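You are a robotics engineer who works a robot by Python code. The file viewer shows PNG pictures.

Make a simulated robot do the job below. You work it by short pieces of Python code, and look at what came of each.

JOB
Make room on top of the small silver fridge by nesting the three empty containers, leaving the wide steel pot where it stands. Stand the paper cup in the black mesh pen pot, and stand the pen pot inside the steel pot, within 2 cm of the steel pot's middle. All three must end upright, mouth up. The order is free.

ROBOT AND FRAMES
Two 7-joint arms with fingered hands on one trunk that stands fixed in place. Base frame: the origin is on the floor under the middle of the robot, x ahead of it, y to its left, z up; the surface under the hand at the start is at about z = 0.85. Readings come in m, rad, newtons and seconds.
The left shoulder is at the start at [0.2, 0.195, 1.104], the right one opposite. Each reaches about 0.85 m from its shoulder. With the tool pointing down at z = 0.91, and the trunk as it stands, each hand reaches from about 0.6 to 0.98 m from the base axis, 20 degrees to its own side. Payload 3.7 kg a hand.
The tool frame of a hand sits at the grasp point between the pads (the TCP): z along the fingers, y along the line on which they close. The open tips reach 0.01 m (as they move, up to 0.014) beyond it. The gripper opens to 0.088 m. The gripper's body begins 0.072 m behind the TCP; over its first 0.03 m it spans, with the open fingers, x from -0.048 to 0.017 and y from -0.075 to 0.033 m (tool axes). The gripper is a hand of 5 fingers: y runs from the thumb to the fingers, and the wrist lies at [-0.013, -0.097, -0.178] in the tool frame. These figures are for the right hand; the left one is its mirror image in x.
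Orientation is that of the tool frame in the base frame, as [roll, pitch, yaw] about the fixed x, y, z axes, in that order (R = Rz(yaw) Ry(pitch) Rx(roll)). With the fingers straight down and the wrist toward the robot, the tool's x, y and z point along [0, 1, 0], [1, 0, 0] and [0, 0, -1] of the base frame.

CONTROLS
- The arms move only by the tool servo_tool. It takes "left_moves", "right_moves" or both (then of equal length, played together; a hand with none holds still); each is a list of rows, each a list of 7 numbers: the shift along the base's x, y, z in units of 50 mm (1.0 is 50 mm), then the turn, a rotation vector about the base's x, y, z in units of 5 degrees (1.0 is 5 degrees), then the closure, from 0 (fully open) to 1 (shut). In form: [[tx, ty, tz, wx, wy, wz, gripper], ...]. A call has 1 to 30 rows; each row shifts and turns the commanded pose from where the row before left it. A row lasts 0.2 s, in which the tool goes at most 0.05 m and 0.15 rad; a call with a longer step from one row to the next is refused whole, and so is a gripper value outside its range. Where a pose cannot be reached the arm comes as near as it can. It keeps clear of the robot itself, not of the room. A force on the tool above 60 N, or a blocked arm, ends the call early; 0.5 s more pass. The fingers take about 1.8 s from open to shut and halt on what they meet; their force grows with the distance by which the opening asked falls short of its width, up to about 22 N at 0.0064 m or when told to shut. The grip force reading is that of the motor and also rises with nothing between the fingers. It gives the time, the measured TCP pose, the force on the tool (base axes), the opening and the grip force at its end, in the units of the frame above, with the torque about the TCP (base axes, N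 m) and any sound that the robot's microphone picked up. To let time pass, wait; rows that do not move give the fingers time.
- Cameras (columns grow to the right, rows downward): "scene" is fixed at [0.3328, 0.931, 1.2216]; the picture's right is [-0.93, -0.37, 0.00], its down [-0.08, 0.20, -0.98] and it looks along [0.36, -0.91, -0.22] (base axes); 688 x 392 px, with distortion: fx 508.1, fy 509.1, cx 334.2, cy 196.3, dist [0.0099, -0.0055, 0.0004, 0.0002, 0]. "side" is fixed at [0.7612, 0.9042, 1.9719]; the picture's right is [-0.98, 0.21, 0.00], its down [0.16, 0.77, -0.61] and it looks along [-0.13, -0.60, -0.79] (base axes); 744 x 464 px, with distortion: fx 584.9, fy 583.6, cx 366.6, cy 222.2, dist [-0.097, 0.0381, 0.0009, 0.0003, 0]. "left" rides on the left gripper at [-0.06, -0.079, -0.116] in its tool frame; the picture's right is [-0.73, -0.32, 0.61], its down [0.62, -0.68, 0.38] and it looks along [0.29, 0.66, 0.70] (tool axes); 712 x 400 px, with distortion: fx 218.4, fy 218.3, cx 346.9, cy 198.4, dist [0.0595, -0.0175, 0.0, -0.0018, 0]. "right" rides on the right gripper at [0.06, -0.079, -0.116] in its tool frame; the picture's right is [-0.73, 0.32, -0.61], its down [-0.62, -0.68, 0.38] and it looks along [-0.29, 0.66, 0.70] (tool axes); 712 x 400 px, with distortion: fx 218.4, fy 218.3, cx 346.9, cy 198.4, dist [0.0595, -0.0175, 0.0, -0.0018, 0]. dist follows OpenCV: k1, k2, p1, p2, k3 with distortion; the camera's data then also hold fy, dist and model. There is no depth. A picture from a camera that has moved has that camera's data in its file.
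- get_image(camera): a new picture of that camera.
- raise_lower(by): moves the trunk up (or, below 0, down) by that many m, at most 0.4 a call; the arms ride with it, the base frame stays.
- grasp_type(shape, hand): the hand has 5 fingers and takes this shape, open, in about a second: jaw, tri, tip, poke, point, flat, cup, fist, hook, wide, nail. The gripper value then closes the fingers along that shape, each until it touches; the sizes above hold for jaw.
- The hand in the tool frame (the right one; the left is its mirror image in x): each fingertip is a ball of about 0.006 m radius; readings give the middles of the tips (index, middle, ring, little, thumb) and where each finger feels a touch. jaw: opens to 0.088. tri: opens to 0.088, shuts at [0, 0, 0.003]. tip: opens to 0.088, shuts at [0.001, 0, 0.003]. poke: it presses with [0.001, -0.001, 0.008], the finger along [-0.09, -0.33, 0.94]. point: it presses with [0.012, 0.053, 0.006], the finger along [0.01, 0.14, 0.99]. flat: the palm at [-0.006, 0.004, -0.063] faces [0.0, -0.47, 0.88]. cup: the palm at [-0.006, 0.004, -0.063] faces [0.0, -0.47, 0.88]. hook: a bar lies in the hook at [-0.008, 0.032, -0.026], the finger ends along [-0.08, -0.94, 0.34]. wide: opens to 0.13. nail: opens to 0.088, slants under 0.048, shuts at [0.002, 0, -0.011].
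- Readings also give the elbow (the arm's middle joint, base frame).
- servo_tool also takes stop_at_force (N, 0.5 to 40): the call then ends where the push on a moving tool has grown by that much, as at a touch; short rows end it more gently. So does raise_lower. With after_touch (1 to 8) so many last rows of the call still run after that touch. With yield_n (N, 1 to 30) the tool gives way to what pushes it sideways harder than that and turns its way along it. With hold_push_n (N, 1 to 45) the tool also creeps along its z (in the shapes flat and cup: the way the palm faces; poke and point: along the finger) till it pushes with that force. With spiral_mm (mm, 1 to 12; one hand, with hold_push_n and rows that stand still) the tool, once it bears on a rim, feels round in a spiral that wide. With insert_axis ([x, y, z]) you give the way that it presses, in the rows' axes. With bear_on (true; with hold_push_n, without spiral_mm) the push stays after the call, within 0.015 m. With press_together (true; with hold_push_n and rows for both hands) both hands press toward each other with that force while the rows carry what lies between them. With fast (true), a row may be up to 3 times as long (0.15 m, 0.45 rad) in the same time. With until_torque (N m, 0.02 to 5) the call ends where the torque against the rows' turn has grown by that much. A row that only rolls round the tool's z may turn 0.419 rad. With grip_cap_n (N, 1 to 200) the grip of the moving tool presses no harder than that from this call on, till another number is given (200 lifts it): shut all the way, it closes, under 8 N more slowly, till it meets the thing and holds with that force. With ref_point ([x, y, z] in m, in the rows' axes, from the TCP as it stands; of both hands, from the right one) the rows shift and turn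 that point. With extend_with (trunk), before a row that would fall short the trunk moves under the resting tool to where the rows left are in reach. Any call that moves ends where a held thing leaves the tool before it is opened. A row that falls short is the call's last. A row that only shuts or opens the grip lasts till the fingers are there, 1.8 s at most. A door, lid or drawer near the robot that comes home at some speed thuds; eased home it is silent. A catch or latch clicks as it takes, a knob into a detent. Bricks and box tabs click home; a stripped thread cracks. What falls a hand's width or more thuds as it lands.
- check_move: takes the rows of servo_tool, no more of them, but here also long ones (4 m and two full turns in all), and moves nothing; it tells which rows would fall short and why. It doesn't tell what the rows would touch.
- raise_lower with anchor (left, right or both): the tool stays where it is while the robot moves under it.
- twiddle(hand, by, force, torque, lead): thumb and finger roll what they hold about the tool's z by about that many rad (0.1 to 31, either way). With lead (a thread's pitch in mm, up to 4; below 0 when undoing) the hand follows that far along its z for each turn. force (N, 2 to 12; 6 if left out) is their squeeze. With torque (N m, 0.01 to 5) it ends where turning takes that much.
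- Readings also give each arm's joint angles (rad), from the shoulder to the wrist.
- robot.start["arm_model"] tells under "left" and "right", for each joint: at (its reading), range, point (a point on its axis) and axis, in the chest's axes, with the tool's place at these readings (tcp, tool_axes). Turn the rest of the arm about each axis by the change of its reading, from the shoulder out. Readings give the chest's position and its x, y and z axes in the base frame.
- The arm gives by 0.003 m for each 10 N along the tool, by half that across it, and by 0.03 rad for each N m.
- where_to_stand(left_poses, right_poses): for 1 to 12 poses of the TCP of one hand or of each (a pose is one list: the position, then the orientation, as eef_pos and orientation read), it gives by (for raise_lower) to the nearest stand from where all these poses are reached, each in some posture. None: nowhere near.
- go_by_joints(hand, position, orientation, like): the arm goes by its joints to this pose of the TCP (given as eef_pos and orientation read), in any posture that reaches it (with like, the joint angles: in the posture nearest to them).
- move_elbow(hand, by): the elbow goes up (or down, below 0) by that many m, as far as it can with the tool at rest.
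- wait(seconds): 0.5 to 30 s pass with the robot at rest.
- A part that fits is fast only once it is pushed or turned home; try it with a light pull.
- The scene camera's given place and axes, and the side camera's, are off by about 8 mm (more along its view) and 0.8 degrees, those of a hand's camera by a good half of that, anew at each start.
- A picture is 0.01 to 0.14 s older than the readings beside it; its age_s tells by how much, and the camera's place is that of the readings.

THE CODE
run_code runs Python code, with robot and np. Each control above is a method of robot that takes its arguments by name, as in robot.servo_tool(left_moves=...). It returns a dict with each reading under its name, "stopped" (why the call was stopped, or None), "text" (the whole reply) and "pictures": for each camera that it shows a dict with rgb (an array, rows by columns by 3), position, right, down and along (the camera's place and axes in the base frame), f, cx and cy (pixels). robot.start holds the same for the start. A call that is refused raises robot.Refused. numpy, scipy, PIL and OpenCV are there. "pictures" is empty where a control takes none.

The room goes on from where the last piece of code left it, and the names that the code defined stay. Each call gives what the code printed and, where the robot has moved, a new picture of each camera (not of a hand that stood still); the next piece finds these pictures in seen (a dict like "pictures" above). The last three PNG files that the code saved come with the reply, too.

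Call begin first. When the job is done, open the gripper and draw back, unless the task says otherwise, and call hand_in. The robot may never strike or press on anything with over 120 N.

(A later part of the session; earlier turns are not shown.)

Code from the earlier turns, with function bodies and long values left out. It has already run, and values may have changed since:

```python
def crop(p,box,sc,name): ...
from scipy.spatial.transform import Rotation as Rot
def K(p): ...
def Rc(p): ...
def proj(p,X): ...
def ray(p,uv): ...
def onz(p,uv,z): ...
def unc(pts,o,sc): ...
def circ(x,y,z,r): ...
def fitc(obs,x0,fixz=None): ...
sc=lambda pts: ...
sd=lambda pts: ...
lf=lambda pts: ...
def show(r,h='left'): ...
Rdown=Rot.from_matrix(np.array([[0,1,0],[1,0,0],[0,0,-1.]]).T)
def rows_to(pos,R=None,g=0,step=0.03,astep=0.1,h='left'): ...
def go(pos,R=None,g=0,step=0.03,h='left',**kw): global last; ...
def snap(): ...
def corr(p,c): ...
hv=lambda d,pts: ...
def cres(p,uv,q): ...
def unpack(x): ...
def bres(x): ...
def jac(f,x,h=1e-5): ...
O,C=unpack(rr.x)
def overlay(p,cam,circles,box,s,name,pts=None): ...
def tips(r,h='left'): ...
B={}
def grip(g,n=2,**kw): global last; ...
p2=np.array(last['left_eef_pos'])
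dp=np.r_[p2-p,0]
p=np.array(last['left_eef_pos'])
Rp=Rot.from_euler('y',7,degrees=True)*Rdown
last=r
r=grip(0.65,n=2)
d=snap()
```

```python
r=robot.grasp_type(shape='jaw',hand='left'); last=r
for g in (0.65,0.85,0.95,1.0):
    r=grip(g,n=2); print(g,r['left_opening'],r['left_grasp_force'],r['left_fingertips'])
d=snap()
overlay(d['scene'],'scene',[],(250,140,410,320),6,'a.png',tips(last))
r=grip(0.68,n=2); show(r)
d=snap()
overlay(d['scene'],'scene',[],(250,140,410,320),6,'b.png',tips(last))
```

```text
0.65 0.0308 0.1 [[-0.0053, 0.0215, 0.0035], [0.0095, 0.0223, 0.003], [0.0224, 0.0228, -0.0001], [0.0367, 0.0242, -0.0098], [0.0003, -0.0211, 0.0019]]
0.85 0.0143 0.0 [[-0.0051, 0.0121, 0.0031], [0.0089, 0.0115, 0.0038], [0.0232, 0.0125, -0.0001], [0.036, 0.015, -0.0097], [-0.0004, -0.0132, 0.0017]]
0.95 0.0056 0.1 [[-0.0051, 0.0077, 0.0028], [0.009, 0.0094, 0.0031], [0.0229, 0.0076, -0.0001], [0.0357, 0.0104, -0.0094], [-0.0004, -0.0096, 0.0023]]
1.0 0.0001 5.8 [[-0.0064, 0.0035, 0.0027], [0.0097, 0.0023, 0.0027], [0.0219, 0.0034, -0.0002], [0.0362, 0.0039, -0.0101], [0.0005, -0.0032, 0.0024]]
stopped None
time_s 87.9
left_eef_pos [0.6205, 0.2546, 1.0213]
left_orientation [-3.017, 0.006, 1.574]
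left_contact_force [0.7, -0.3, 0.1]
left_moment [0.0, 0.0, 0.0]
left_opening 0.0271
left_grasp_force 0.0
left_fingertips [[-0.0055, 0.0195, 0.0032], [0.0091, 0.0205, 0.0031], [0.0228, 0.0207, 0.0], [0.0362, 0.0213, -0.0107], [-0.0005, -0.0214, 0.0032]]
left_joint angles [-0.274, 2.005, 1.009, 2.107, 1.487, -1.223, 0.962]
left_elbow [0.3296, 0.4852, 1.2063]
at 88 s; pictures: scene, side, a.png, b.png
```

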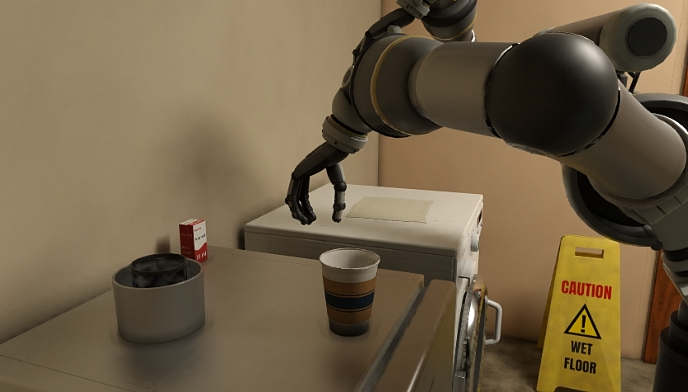

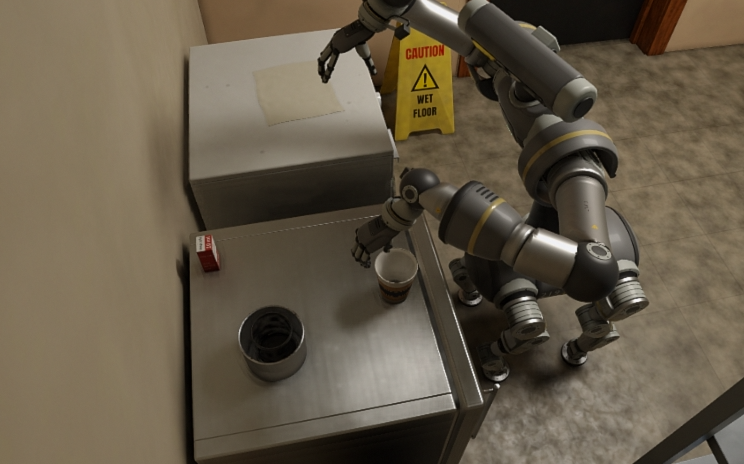

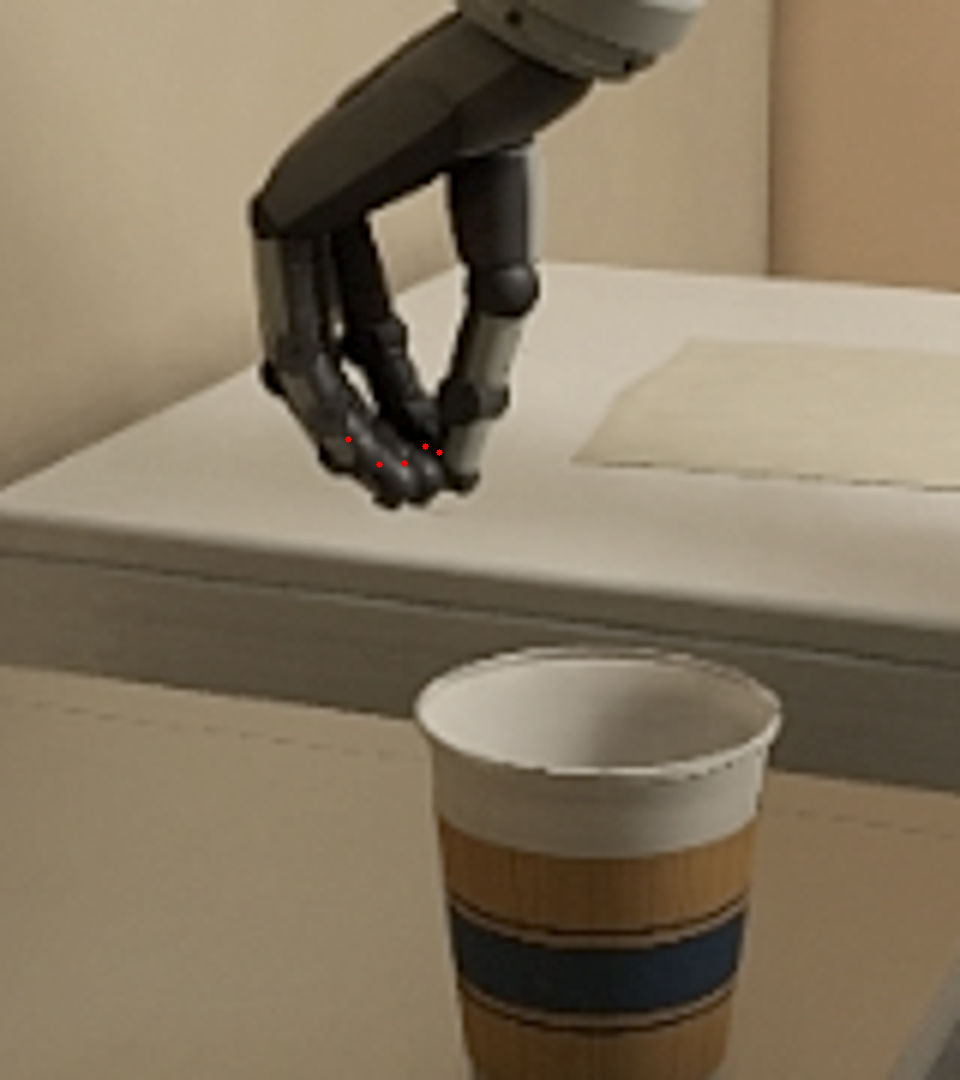

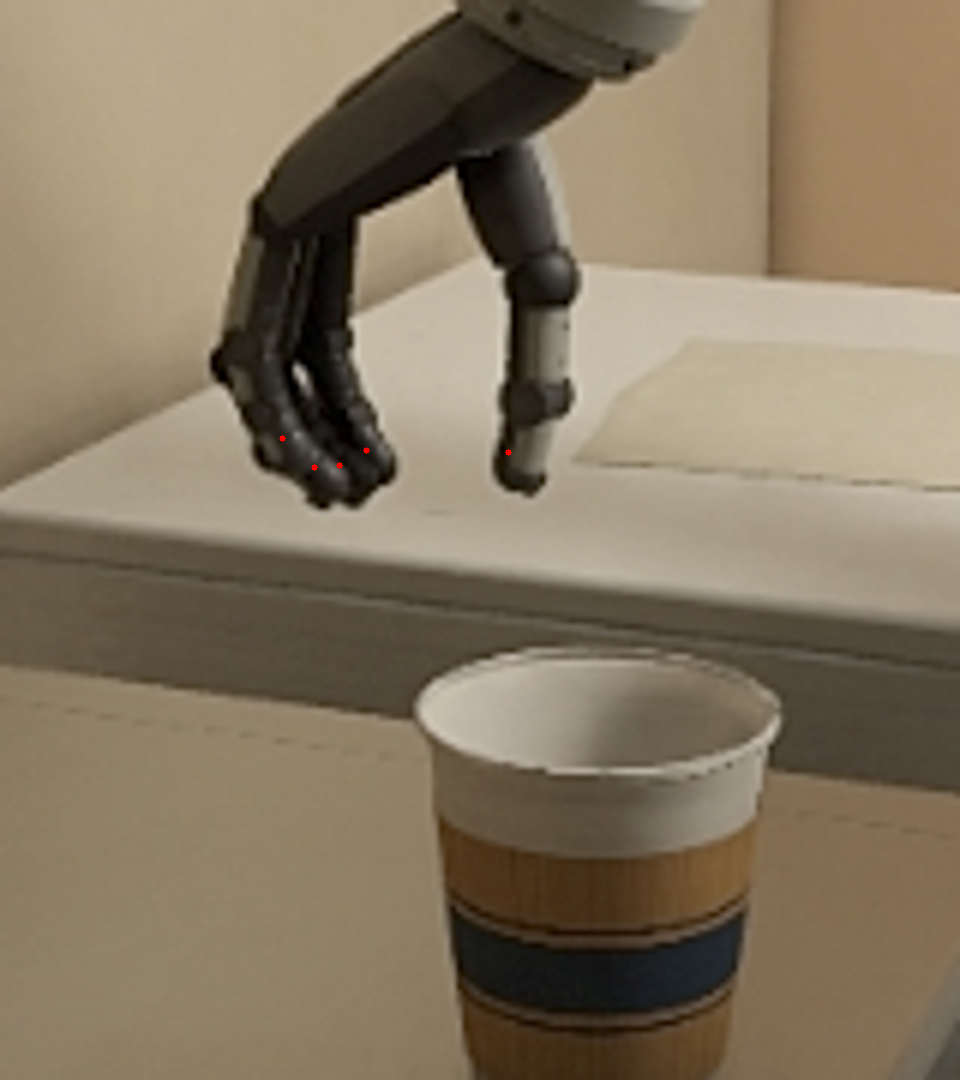

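```python
cupn=O['cup']+[0.0035,0.0005,0,0]; cupb=np.array(B['cup'])+[0.0035,0.0005,0,0]
r=go([0.619,0.256,0.978],Rp,g=0.68,step=0.01)
r=go([0.6165,0.256,0.951],Rp,g=0.68,step=0.004,stop_at_force=2); r=robot.wait(seconds=0.5); last=r; show(r)
d=snap()
overlay(d['scene'],'scene',[cupn,cupb],(270,170,430,350),6,'a.png',tips(last))
overlay(d['left'],'left',[cupn,cupb],(200,100,632,400),3,'b.png',tips(last))
```

```text
stopped None
time_s 91.7
left_eef_pos [0.6167, 0.2566, 0.9507]
left_orientation [-3.02, -0.005, 1.566]
left_contact_force [0.1, 0.2, -0.5]
left_moment [0.01, 0.0, -0.02]
left_opening 0.0271
left_grasp_force 0.1
left_fingertips [[-0.0055, 0.0195, 0.0032], [0.0091, 0.0205, 0.0031], [0.0228, 0.0207, 0.0], [0.0362, 0.0213, -0.0107], [-0.0005, -0.0214, 0.0032]]
left_joint angles [-0.377, 1.984, 0.908, 2.171, 1.295, -1.103, 1.058]
left_elbow [0.3341, 0.4933, 1.1851]
at 92 s; pictures: scene, left, side, a.png, b.png
```

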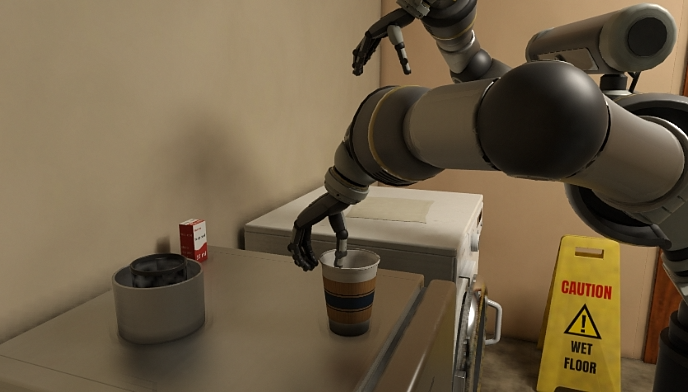

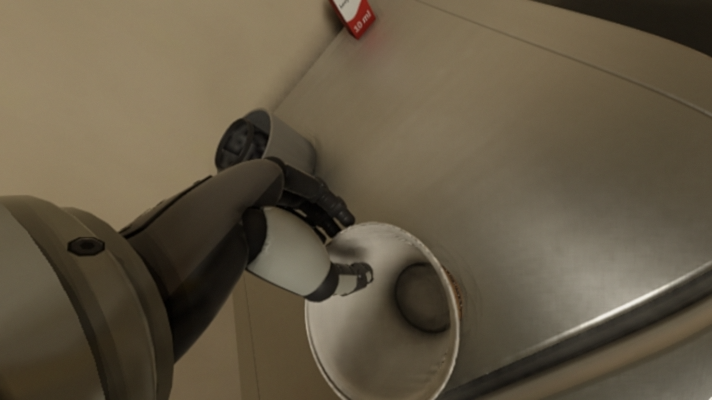

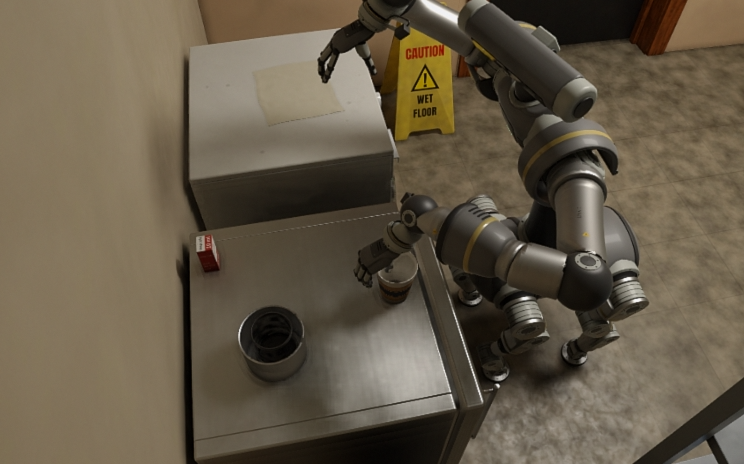

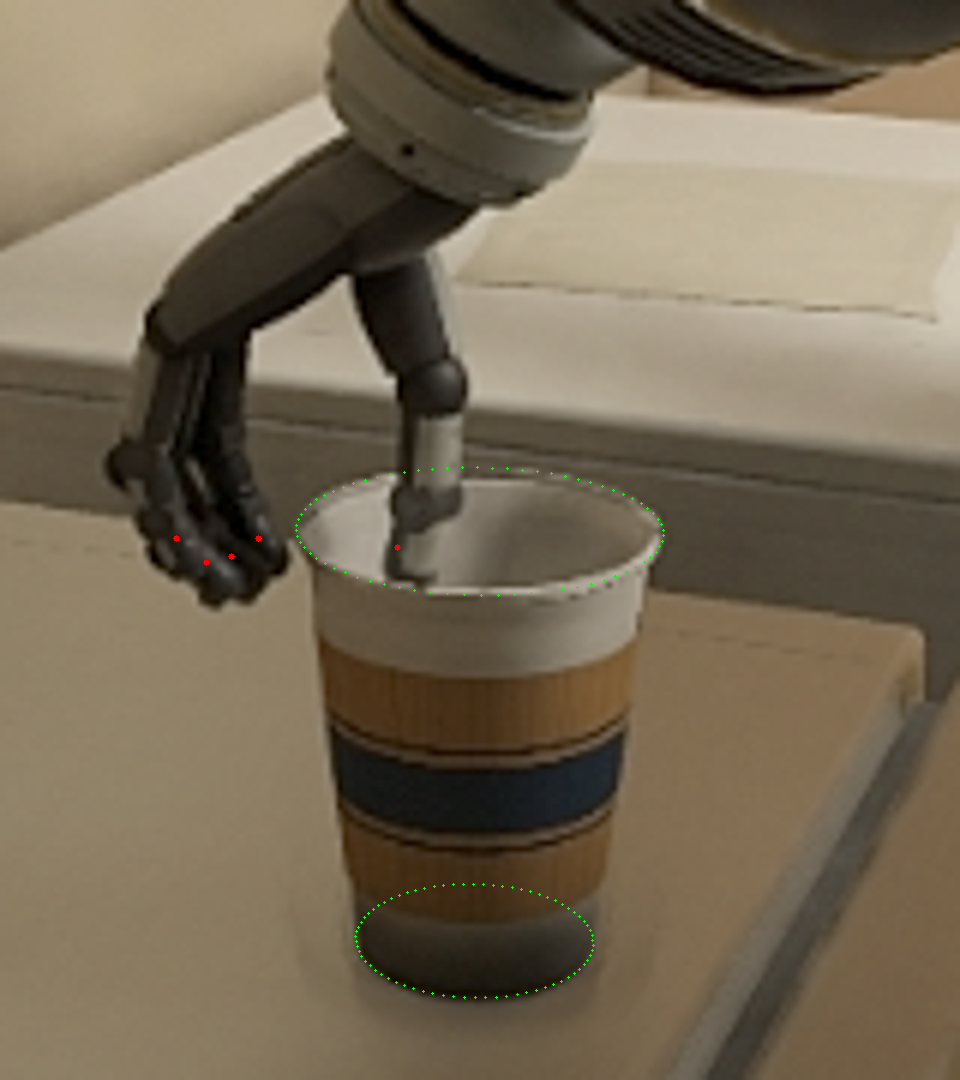

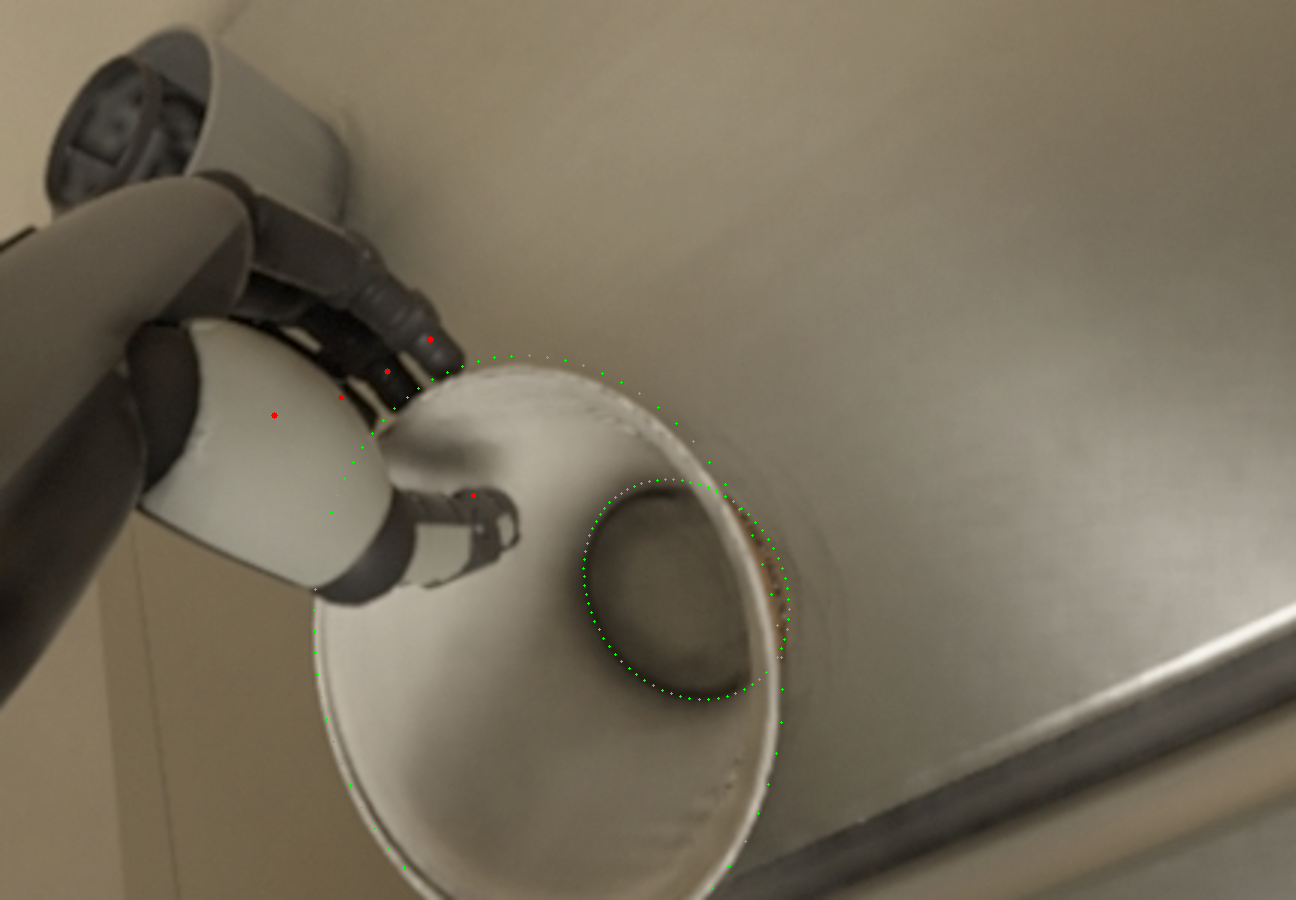

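```python
r=robot.servo_tool(left_moves=[[0,0,0,0,0,0,g] for g in (0.76,0.84,0.9,0.95,1,1,1)],grip_cap_n=5); last=r; show(r); print(r.get('left_mean force'))
d=snap()
overlay(d['scene'],'scene',[cupn,cupb],(270,170,430,350),6,'a.png',tips(last))
overlay(d['left'],'left',[cupn,cupb],(200,100,632,400),3,'b.png',tips(last))
```

```text
stopped None
time_s 95.7
left_eef_pos [0.6168, 0.2567, 0.9508]
left_orientation [-3.02, -0.005, 1.566]
left_contact_force [0.0, -0.6, 0.7]
left_moment [0.0, -0.01, 0.01]
left_opening 0.0084
left_grasp_force 4.8
left_fingertips [[-0.0046, 0.0073, 0.0024], [0.0092, 0.0071, 0.0016], [0.0223, 0.0054, -0.0004], [0.036, 0.0073, -0.0108], [0.0004, -0.0046, -0.0005]]
left_joint angles [-0.377, 1.984, 0.908, 2.171, 1.295, -1.103, 1.058]
left_elbow [0.3341, 0.4933, 1.1851]
left_touch [[-0.0046, 0.003, 0.0025], [0.0071, 0.0022, 0.0015], None, None, [-0.0009, 0.0006, -0.0003]]
[0.02, -0.05, -0.13]
at 96 s; pictures: scene, left, side, a.png, b.png
```

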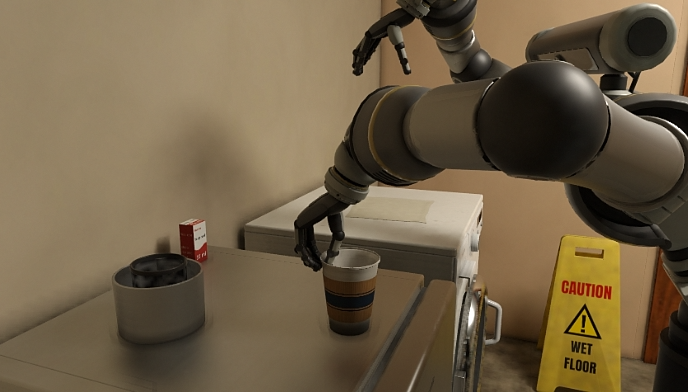

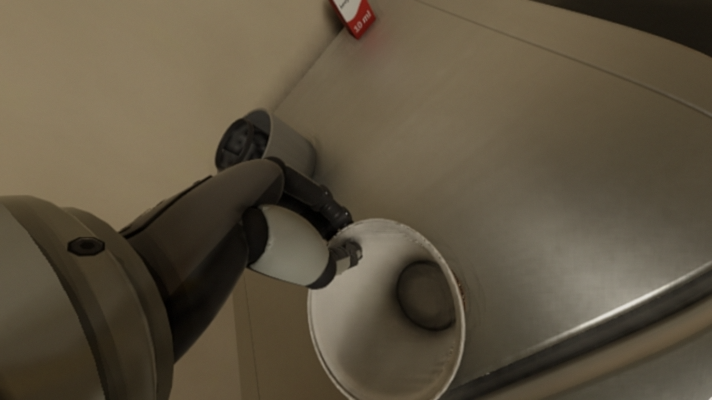

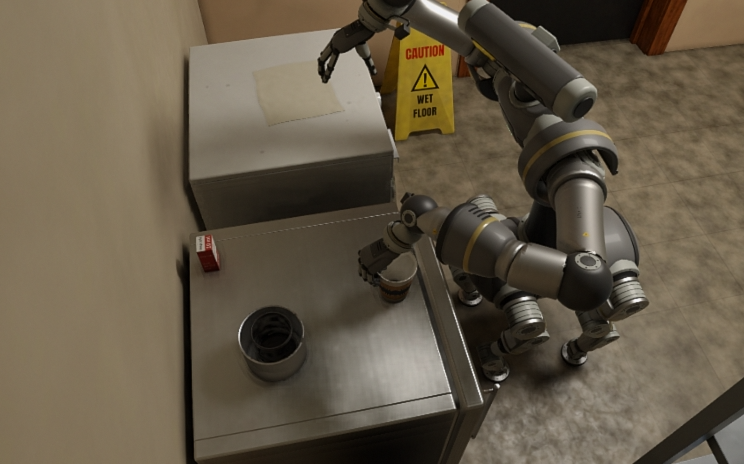

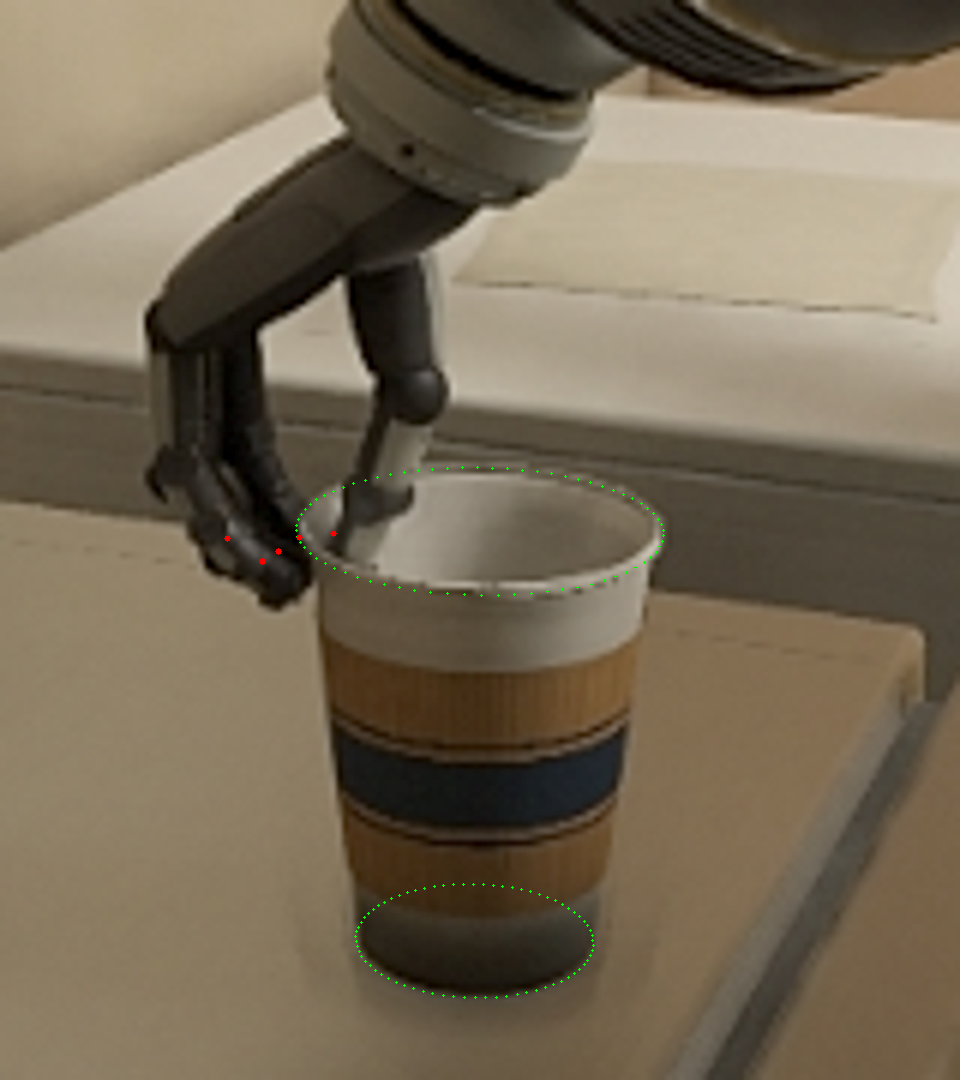

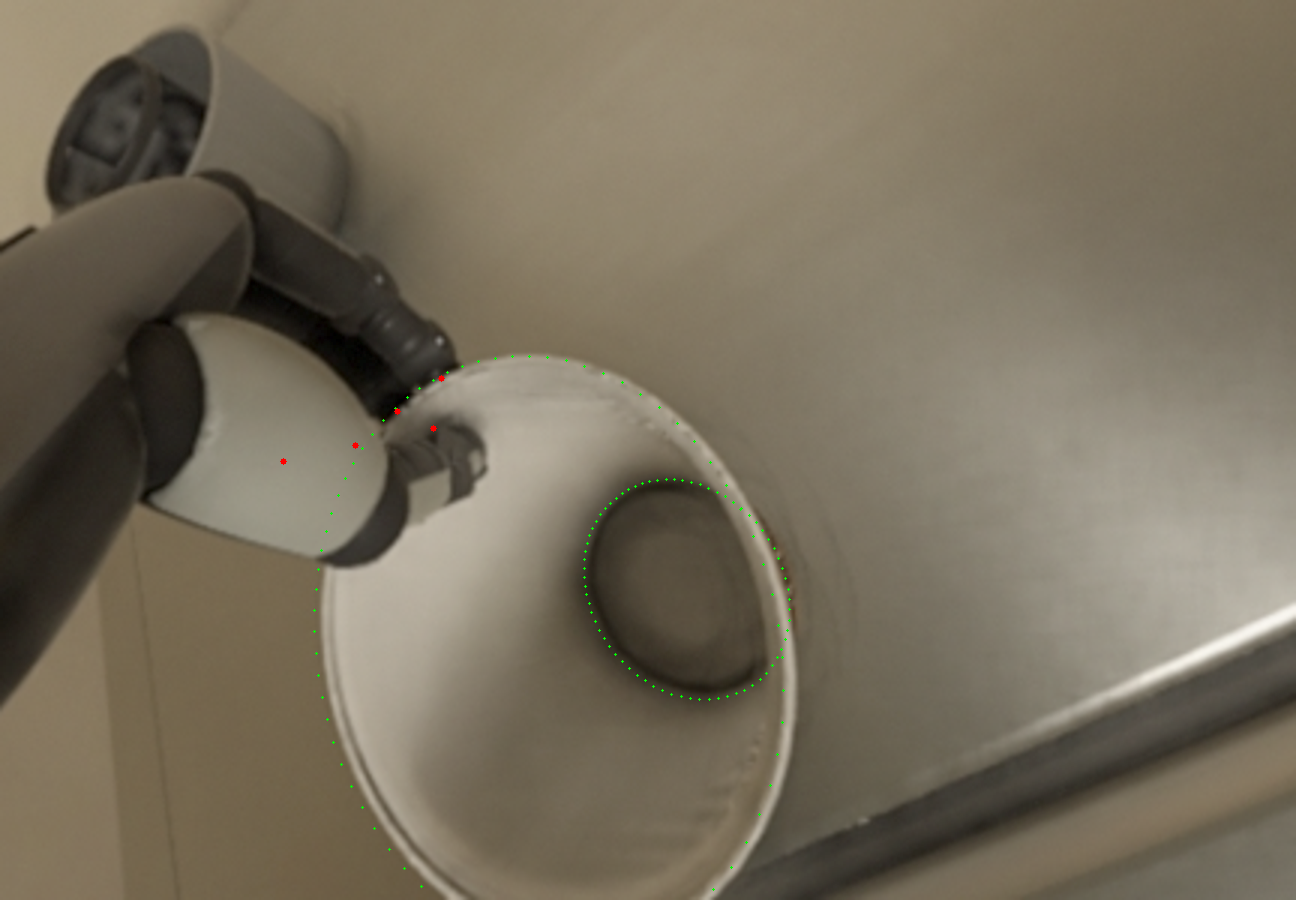

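```python
pg=np.array(last['left_eef_pos']); Rg=Rot.from_euler('xyz',last['left_orientation'])
r=go(pg+[0,0,0.015],None,g=1,step=0.004); print(r['stopped'],r['left_opening'],r.get('left_touch'))
d0=snap()
r=robot.wait(seconds=2); last=r; show(r); print(r.get('left_mean force'))
d=snap()
dp=np.r_[np.array(last['left_eef_pos'])-pg,0]
overlay(d0['scene'],'scene',[cupn+dp,cupb+dp],(270,170,430,350),6,'c.png',tips(last))
overlay(d['scene'],'scene',[cupn+dp,cupb+dp],(270,170,430,350),6,'a.png',tips(last))
overlay(d['left'],'left',[cupn+dp,cupb+dp],(200,100,632,400),3,'b.png',tips(last))
```

```text
None 0.0065 [[-0.0052, 0.0027, 0.0036], [0.0071, 0.0018, 0.0026], None, None, [-0.0013, 0.0003, 0.0003]]
stopped None
time_s 99.1
left_eef_pos [0.6165, 0.2576, 0.9658]
left_orientation [-3.015, -0.002, 1.572]
left_contact_force [0.6, 0.3, -0.1]
left_moment [-0.03, 0.03, 0.03]
left_opening 0.0072
left_grasp_force 4.9
left_fingertips [[-0.005, 0.0071, 0.0019], [0.0099, 0.0061, 0.0032], [0.0232, 0.0039, -0.0004], [0.0361, 0.0053, -0.0108], [0.0, -0.0049, 0.0012]]
left_joint angles [-0.34, 1.977, 0.937, 2.169, 1.346, -1.143, 1.033]
left_elbow [0.3348, 0.4933, 1.1889]
left_touch [[-0.0045, 0.0032, 0.0034], [0.0078, 0.0021, 0.0028], None, None, [-0.0011, 0.0002, 0.0003]]
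[0.01, -0.15, -0.32]
at 99 s; pictures: scene, left, side, c.png, a.png, b.png
```

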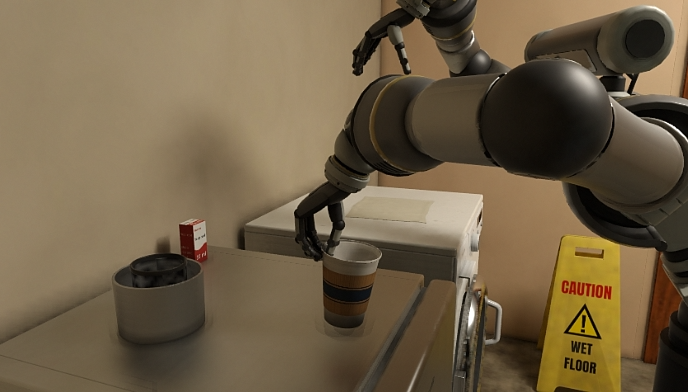

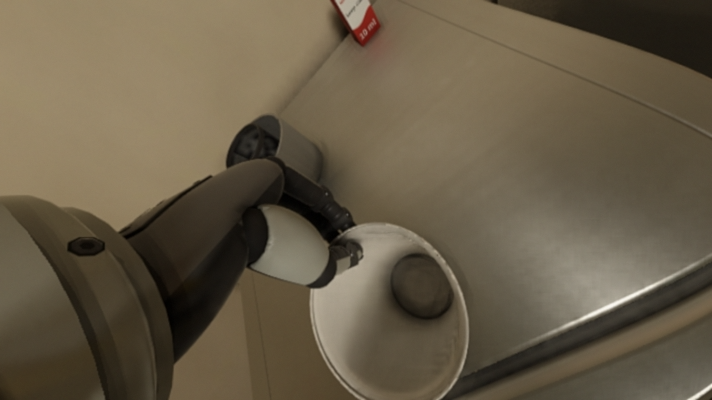

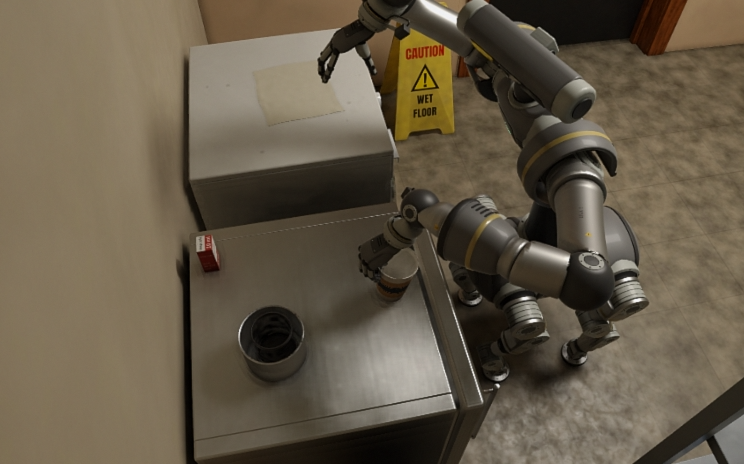

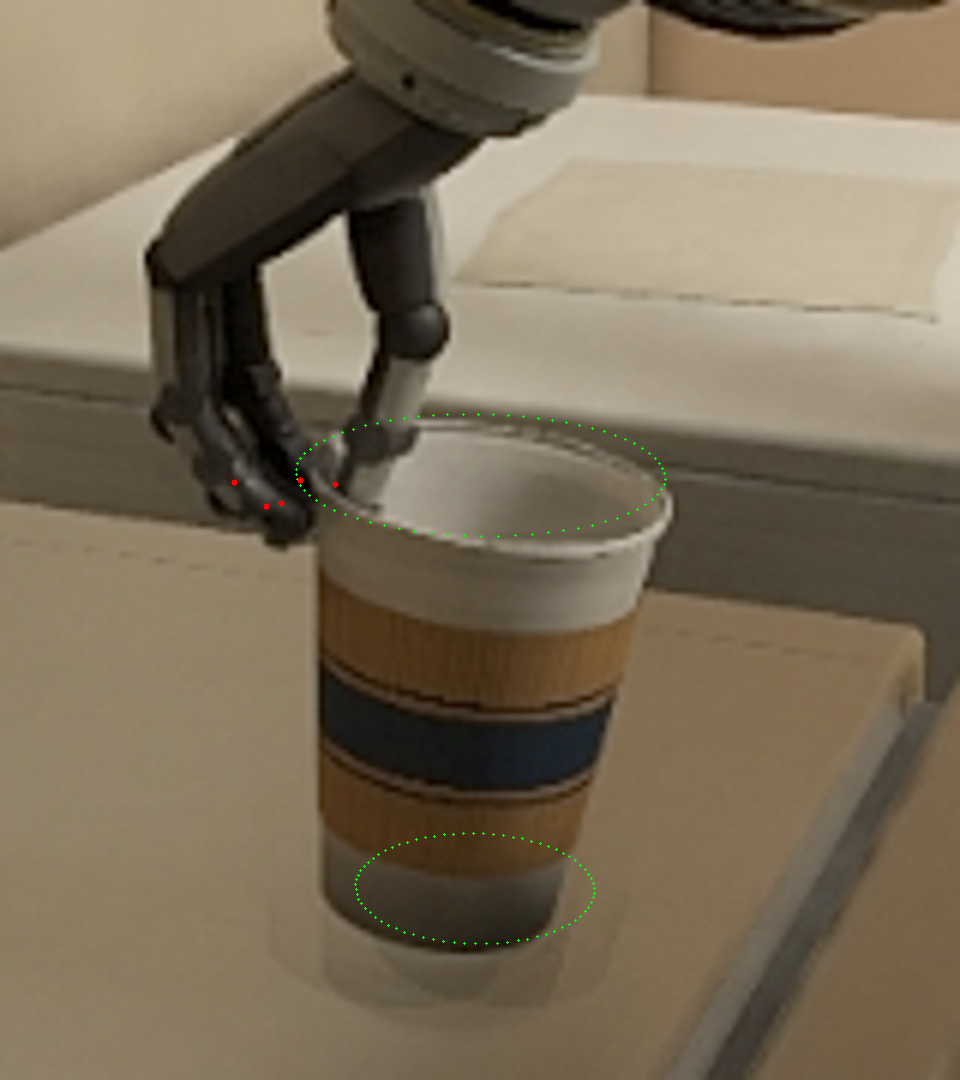

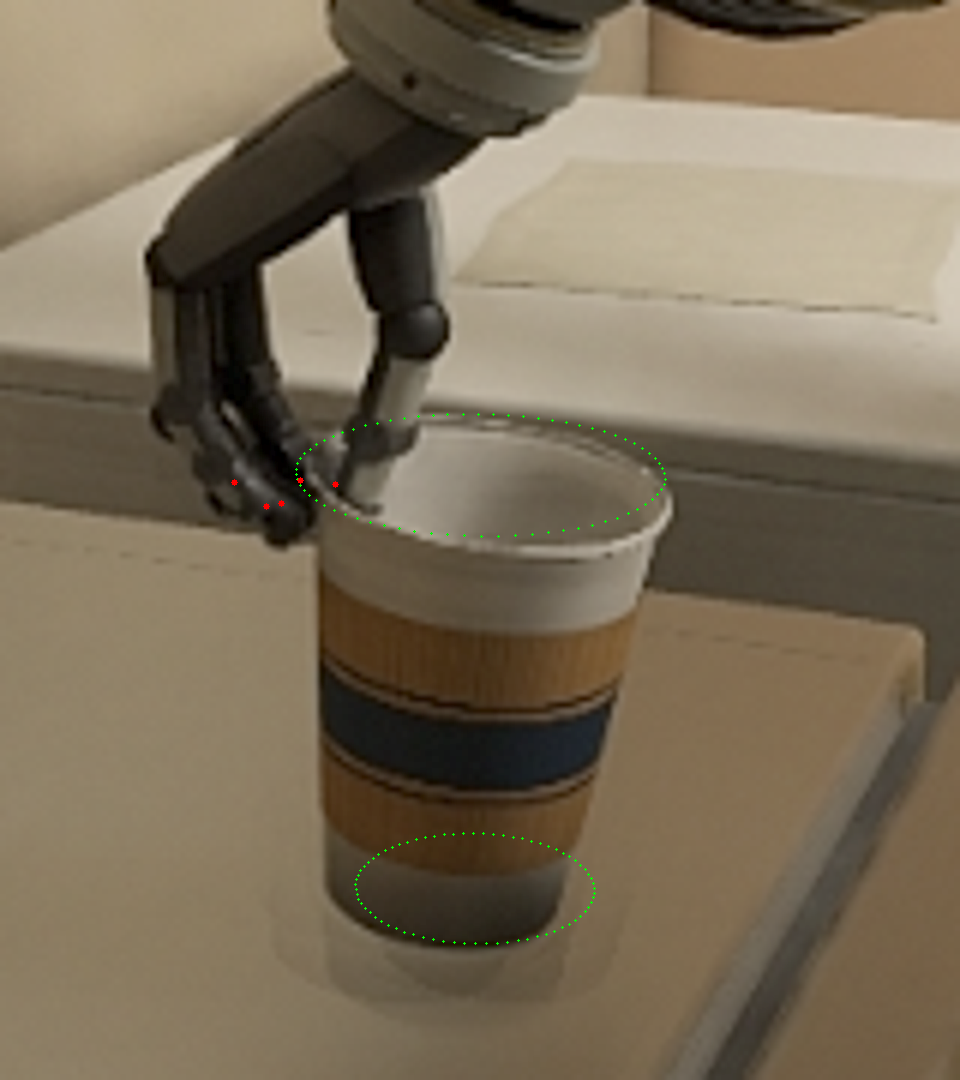

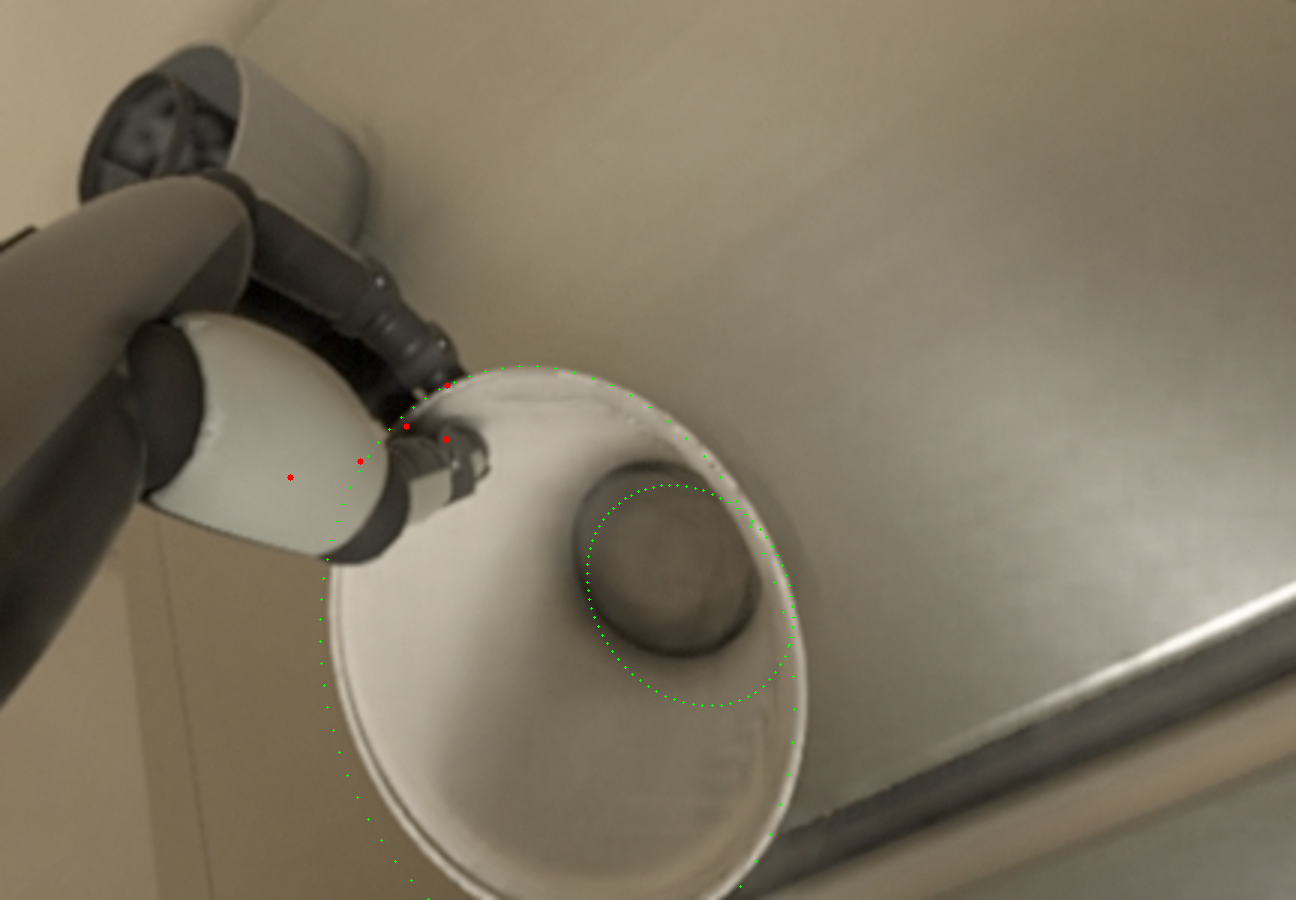

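```python
def Rt(tilt,yaw=0): return Rot.from_euler('z',yaw,degrees=True)*Rot.from_euler('y',tilt,degrees=True)*Rdown
pc=np.array([0.847,0.352])
def tcp_for(z,yaw): 
    a=np.radians(yaw); return np.array([pc[0]+0.0435*np.cos(a),pc[1]+0.0435*np.sin(a),z])
def longrow(p0,R0,p1,R1,g): return list((np.array(p1)-p0)/0.05)+list(np.degrees((R1*R0.inv()).as_rotvec())/5)+[g]
p0=np.array(last['left_eef_pos']); R0=Rot.from_euler('xyz',last['left_orientation'])
for yaw in (0,15):
    R1=Rt(12.5,yaw); pa=np.array([p0[0],p0[1],1.075]); pb=tcp_for(1.075,yaw); pcz=tcp_for(0.97,yaw)
    print(yaw,robot.check_move(left_moves=[longrow(p0,R0,pa,R1,1),longrow(pa,R1,pb,R1,1),longrow(pb,R1,pcz,R1,1)])['text'])
    print(robot.where_to_stand(left_poses=[list(q)+list(R1.as_euler('xyz')) for q in (pb,pcz)])['text'])
print(last['chest position'],last['chest axes'],last['trunk travel left (down, up)'])
```

```text
0 left hand would fall short: row 2, 3 (row 2: joint 2 at its end (1 is at the shoulder); short by 0.057 m and 0.0 rad; the last pose is in reach with the trunk moved by -0.05 m; with extend_with the robot looks for a place from which the rows are in reach)
left fingertips at the last pose, as now bent (base frame): [[0.897, 0.346, 0.966], [0.896, 0.36, 0.965], [0.894, 0.374, 0.969], [0.898, 0.387, 0.979], [0.885, 0.351, 0.97]]
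by: None
15 left hand would fall short: row 2, 3 (row 2: joint 2 at its end (1 is at the shoulder); short by 0.055 m and 0.0 rad; the last pose is in reach with the trunk moved by -0.05 m; with extend_with the robot looks for a place from which the rows are in reach)
left fingertips at the last pose, as now bent (base frame): [[0.896, 0.359, 0.966], [0.892, 0.373, 0.965], [0.886, 0.386, 0.969], [0.887, 0.399, 0.979], [0.884, 0.361, 0.97]]
by: None
[0.1832, -0.0003, 1.1134] [[0.8587, 0.0, -0.5125], [0.0, 1.0, 0.0], [0.5125, 0.0, 0.8587]] [-0.129, 0.286]
at 99 s; pictures: scene, side
```

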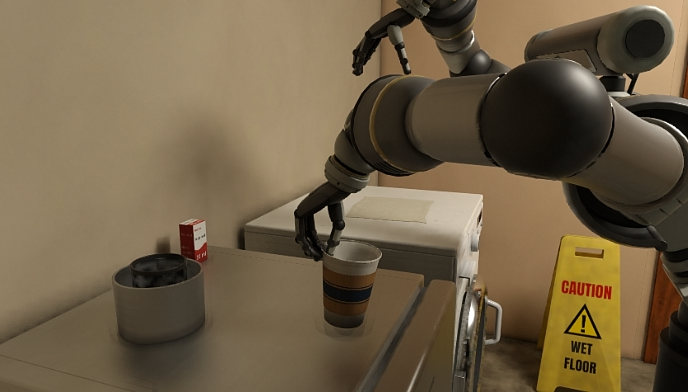

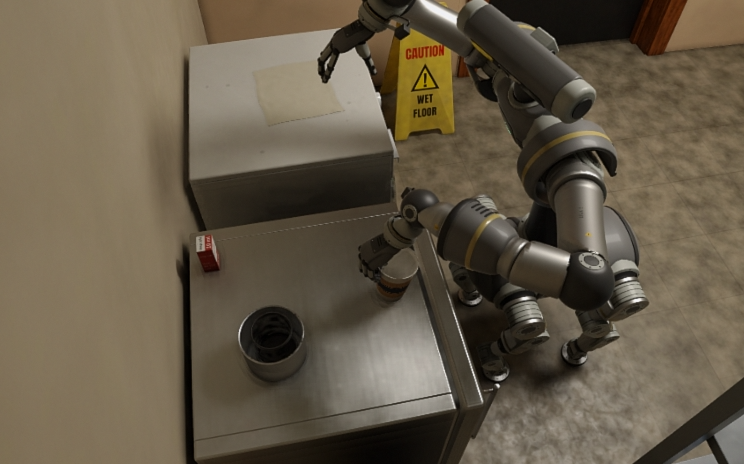

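```python
for tilt in (-7,-12):
    R1=Rt(tilt); 
    print(robot.where_to_stand(left_poses=[list(q)+list(R1.as_euler('xyz')) for q in ([0.64,0.31,0.951],[0.64,0.31,1.08],[0.805,0.352,1.08],[0.805,0.352,0.96])])['text'])
R1=Rt(12)
r=go([0.63,0.265,0.975],R1,g=1,step=0.005)
r=go([0.7235,0.31,0.975],R1,g=1,step=0.01)
r=go([0.7235,0.31,0.957],R1,g=1,step=0.004,stop_at_force=2)
r=robot.wait(seconds=0.5); last=r; show(r)
d=snap()
dp=np.r_[np.array(last['left_eef_pos'])-pg,0]
overlay(d['scene'],'scene',[cupn+dp,cupb+dp],(180,175,340,355),6,'a.png',tips(last))
overlay(d['left'],'left',[cupn+dp,cupb+dp],(200,100,632,400),3,'b.png',tips(last))
```

```text
by: -0.1
by: 0.0
stopped None
time_s 104.9
left_eef_pos [0.7228, 0.3082, 0.9575]
left_orientation [-2.924, 0.001, 1.571]
left_contact_force [0.7, -0.3, 0.1]
left_moment [0.01, 0.02, -0.01]
left_opening 0.0072
left_grasp_force 5.1
left_fingertips [[-0.005, 0.0071, 0.0019], [0.0099, 0.0061, 0.0032], [0.0232, 0.0039, -0.0004], [0.0361, 0.0053, -0.0108], [0.0, -0.0049, 0.0012]]
left_joint angles [-0.527, 2.178, 0.979, 1.614, 1.6, -1.045, 0.63]
left_elbow [0.3891, 0.4546, 1.1937]
left_touch [[-0.0056, 0.003, 0.002], [0.0081, 0.0021, 0.0034], None, None, [-0.0013, 0.0004, 0.0005]]
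at 105 s; pictures: scene, left, side, a.png, b.png
```

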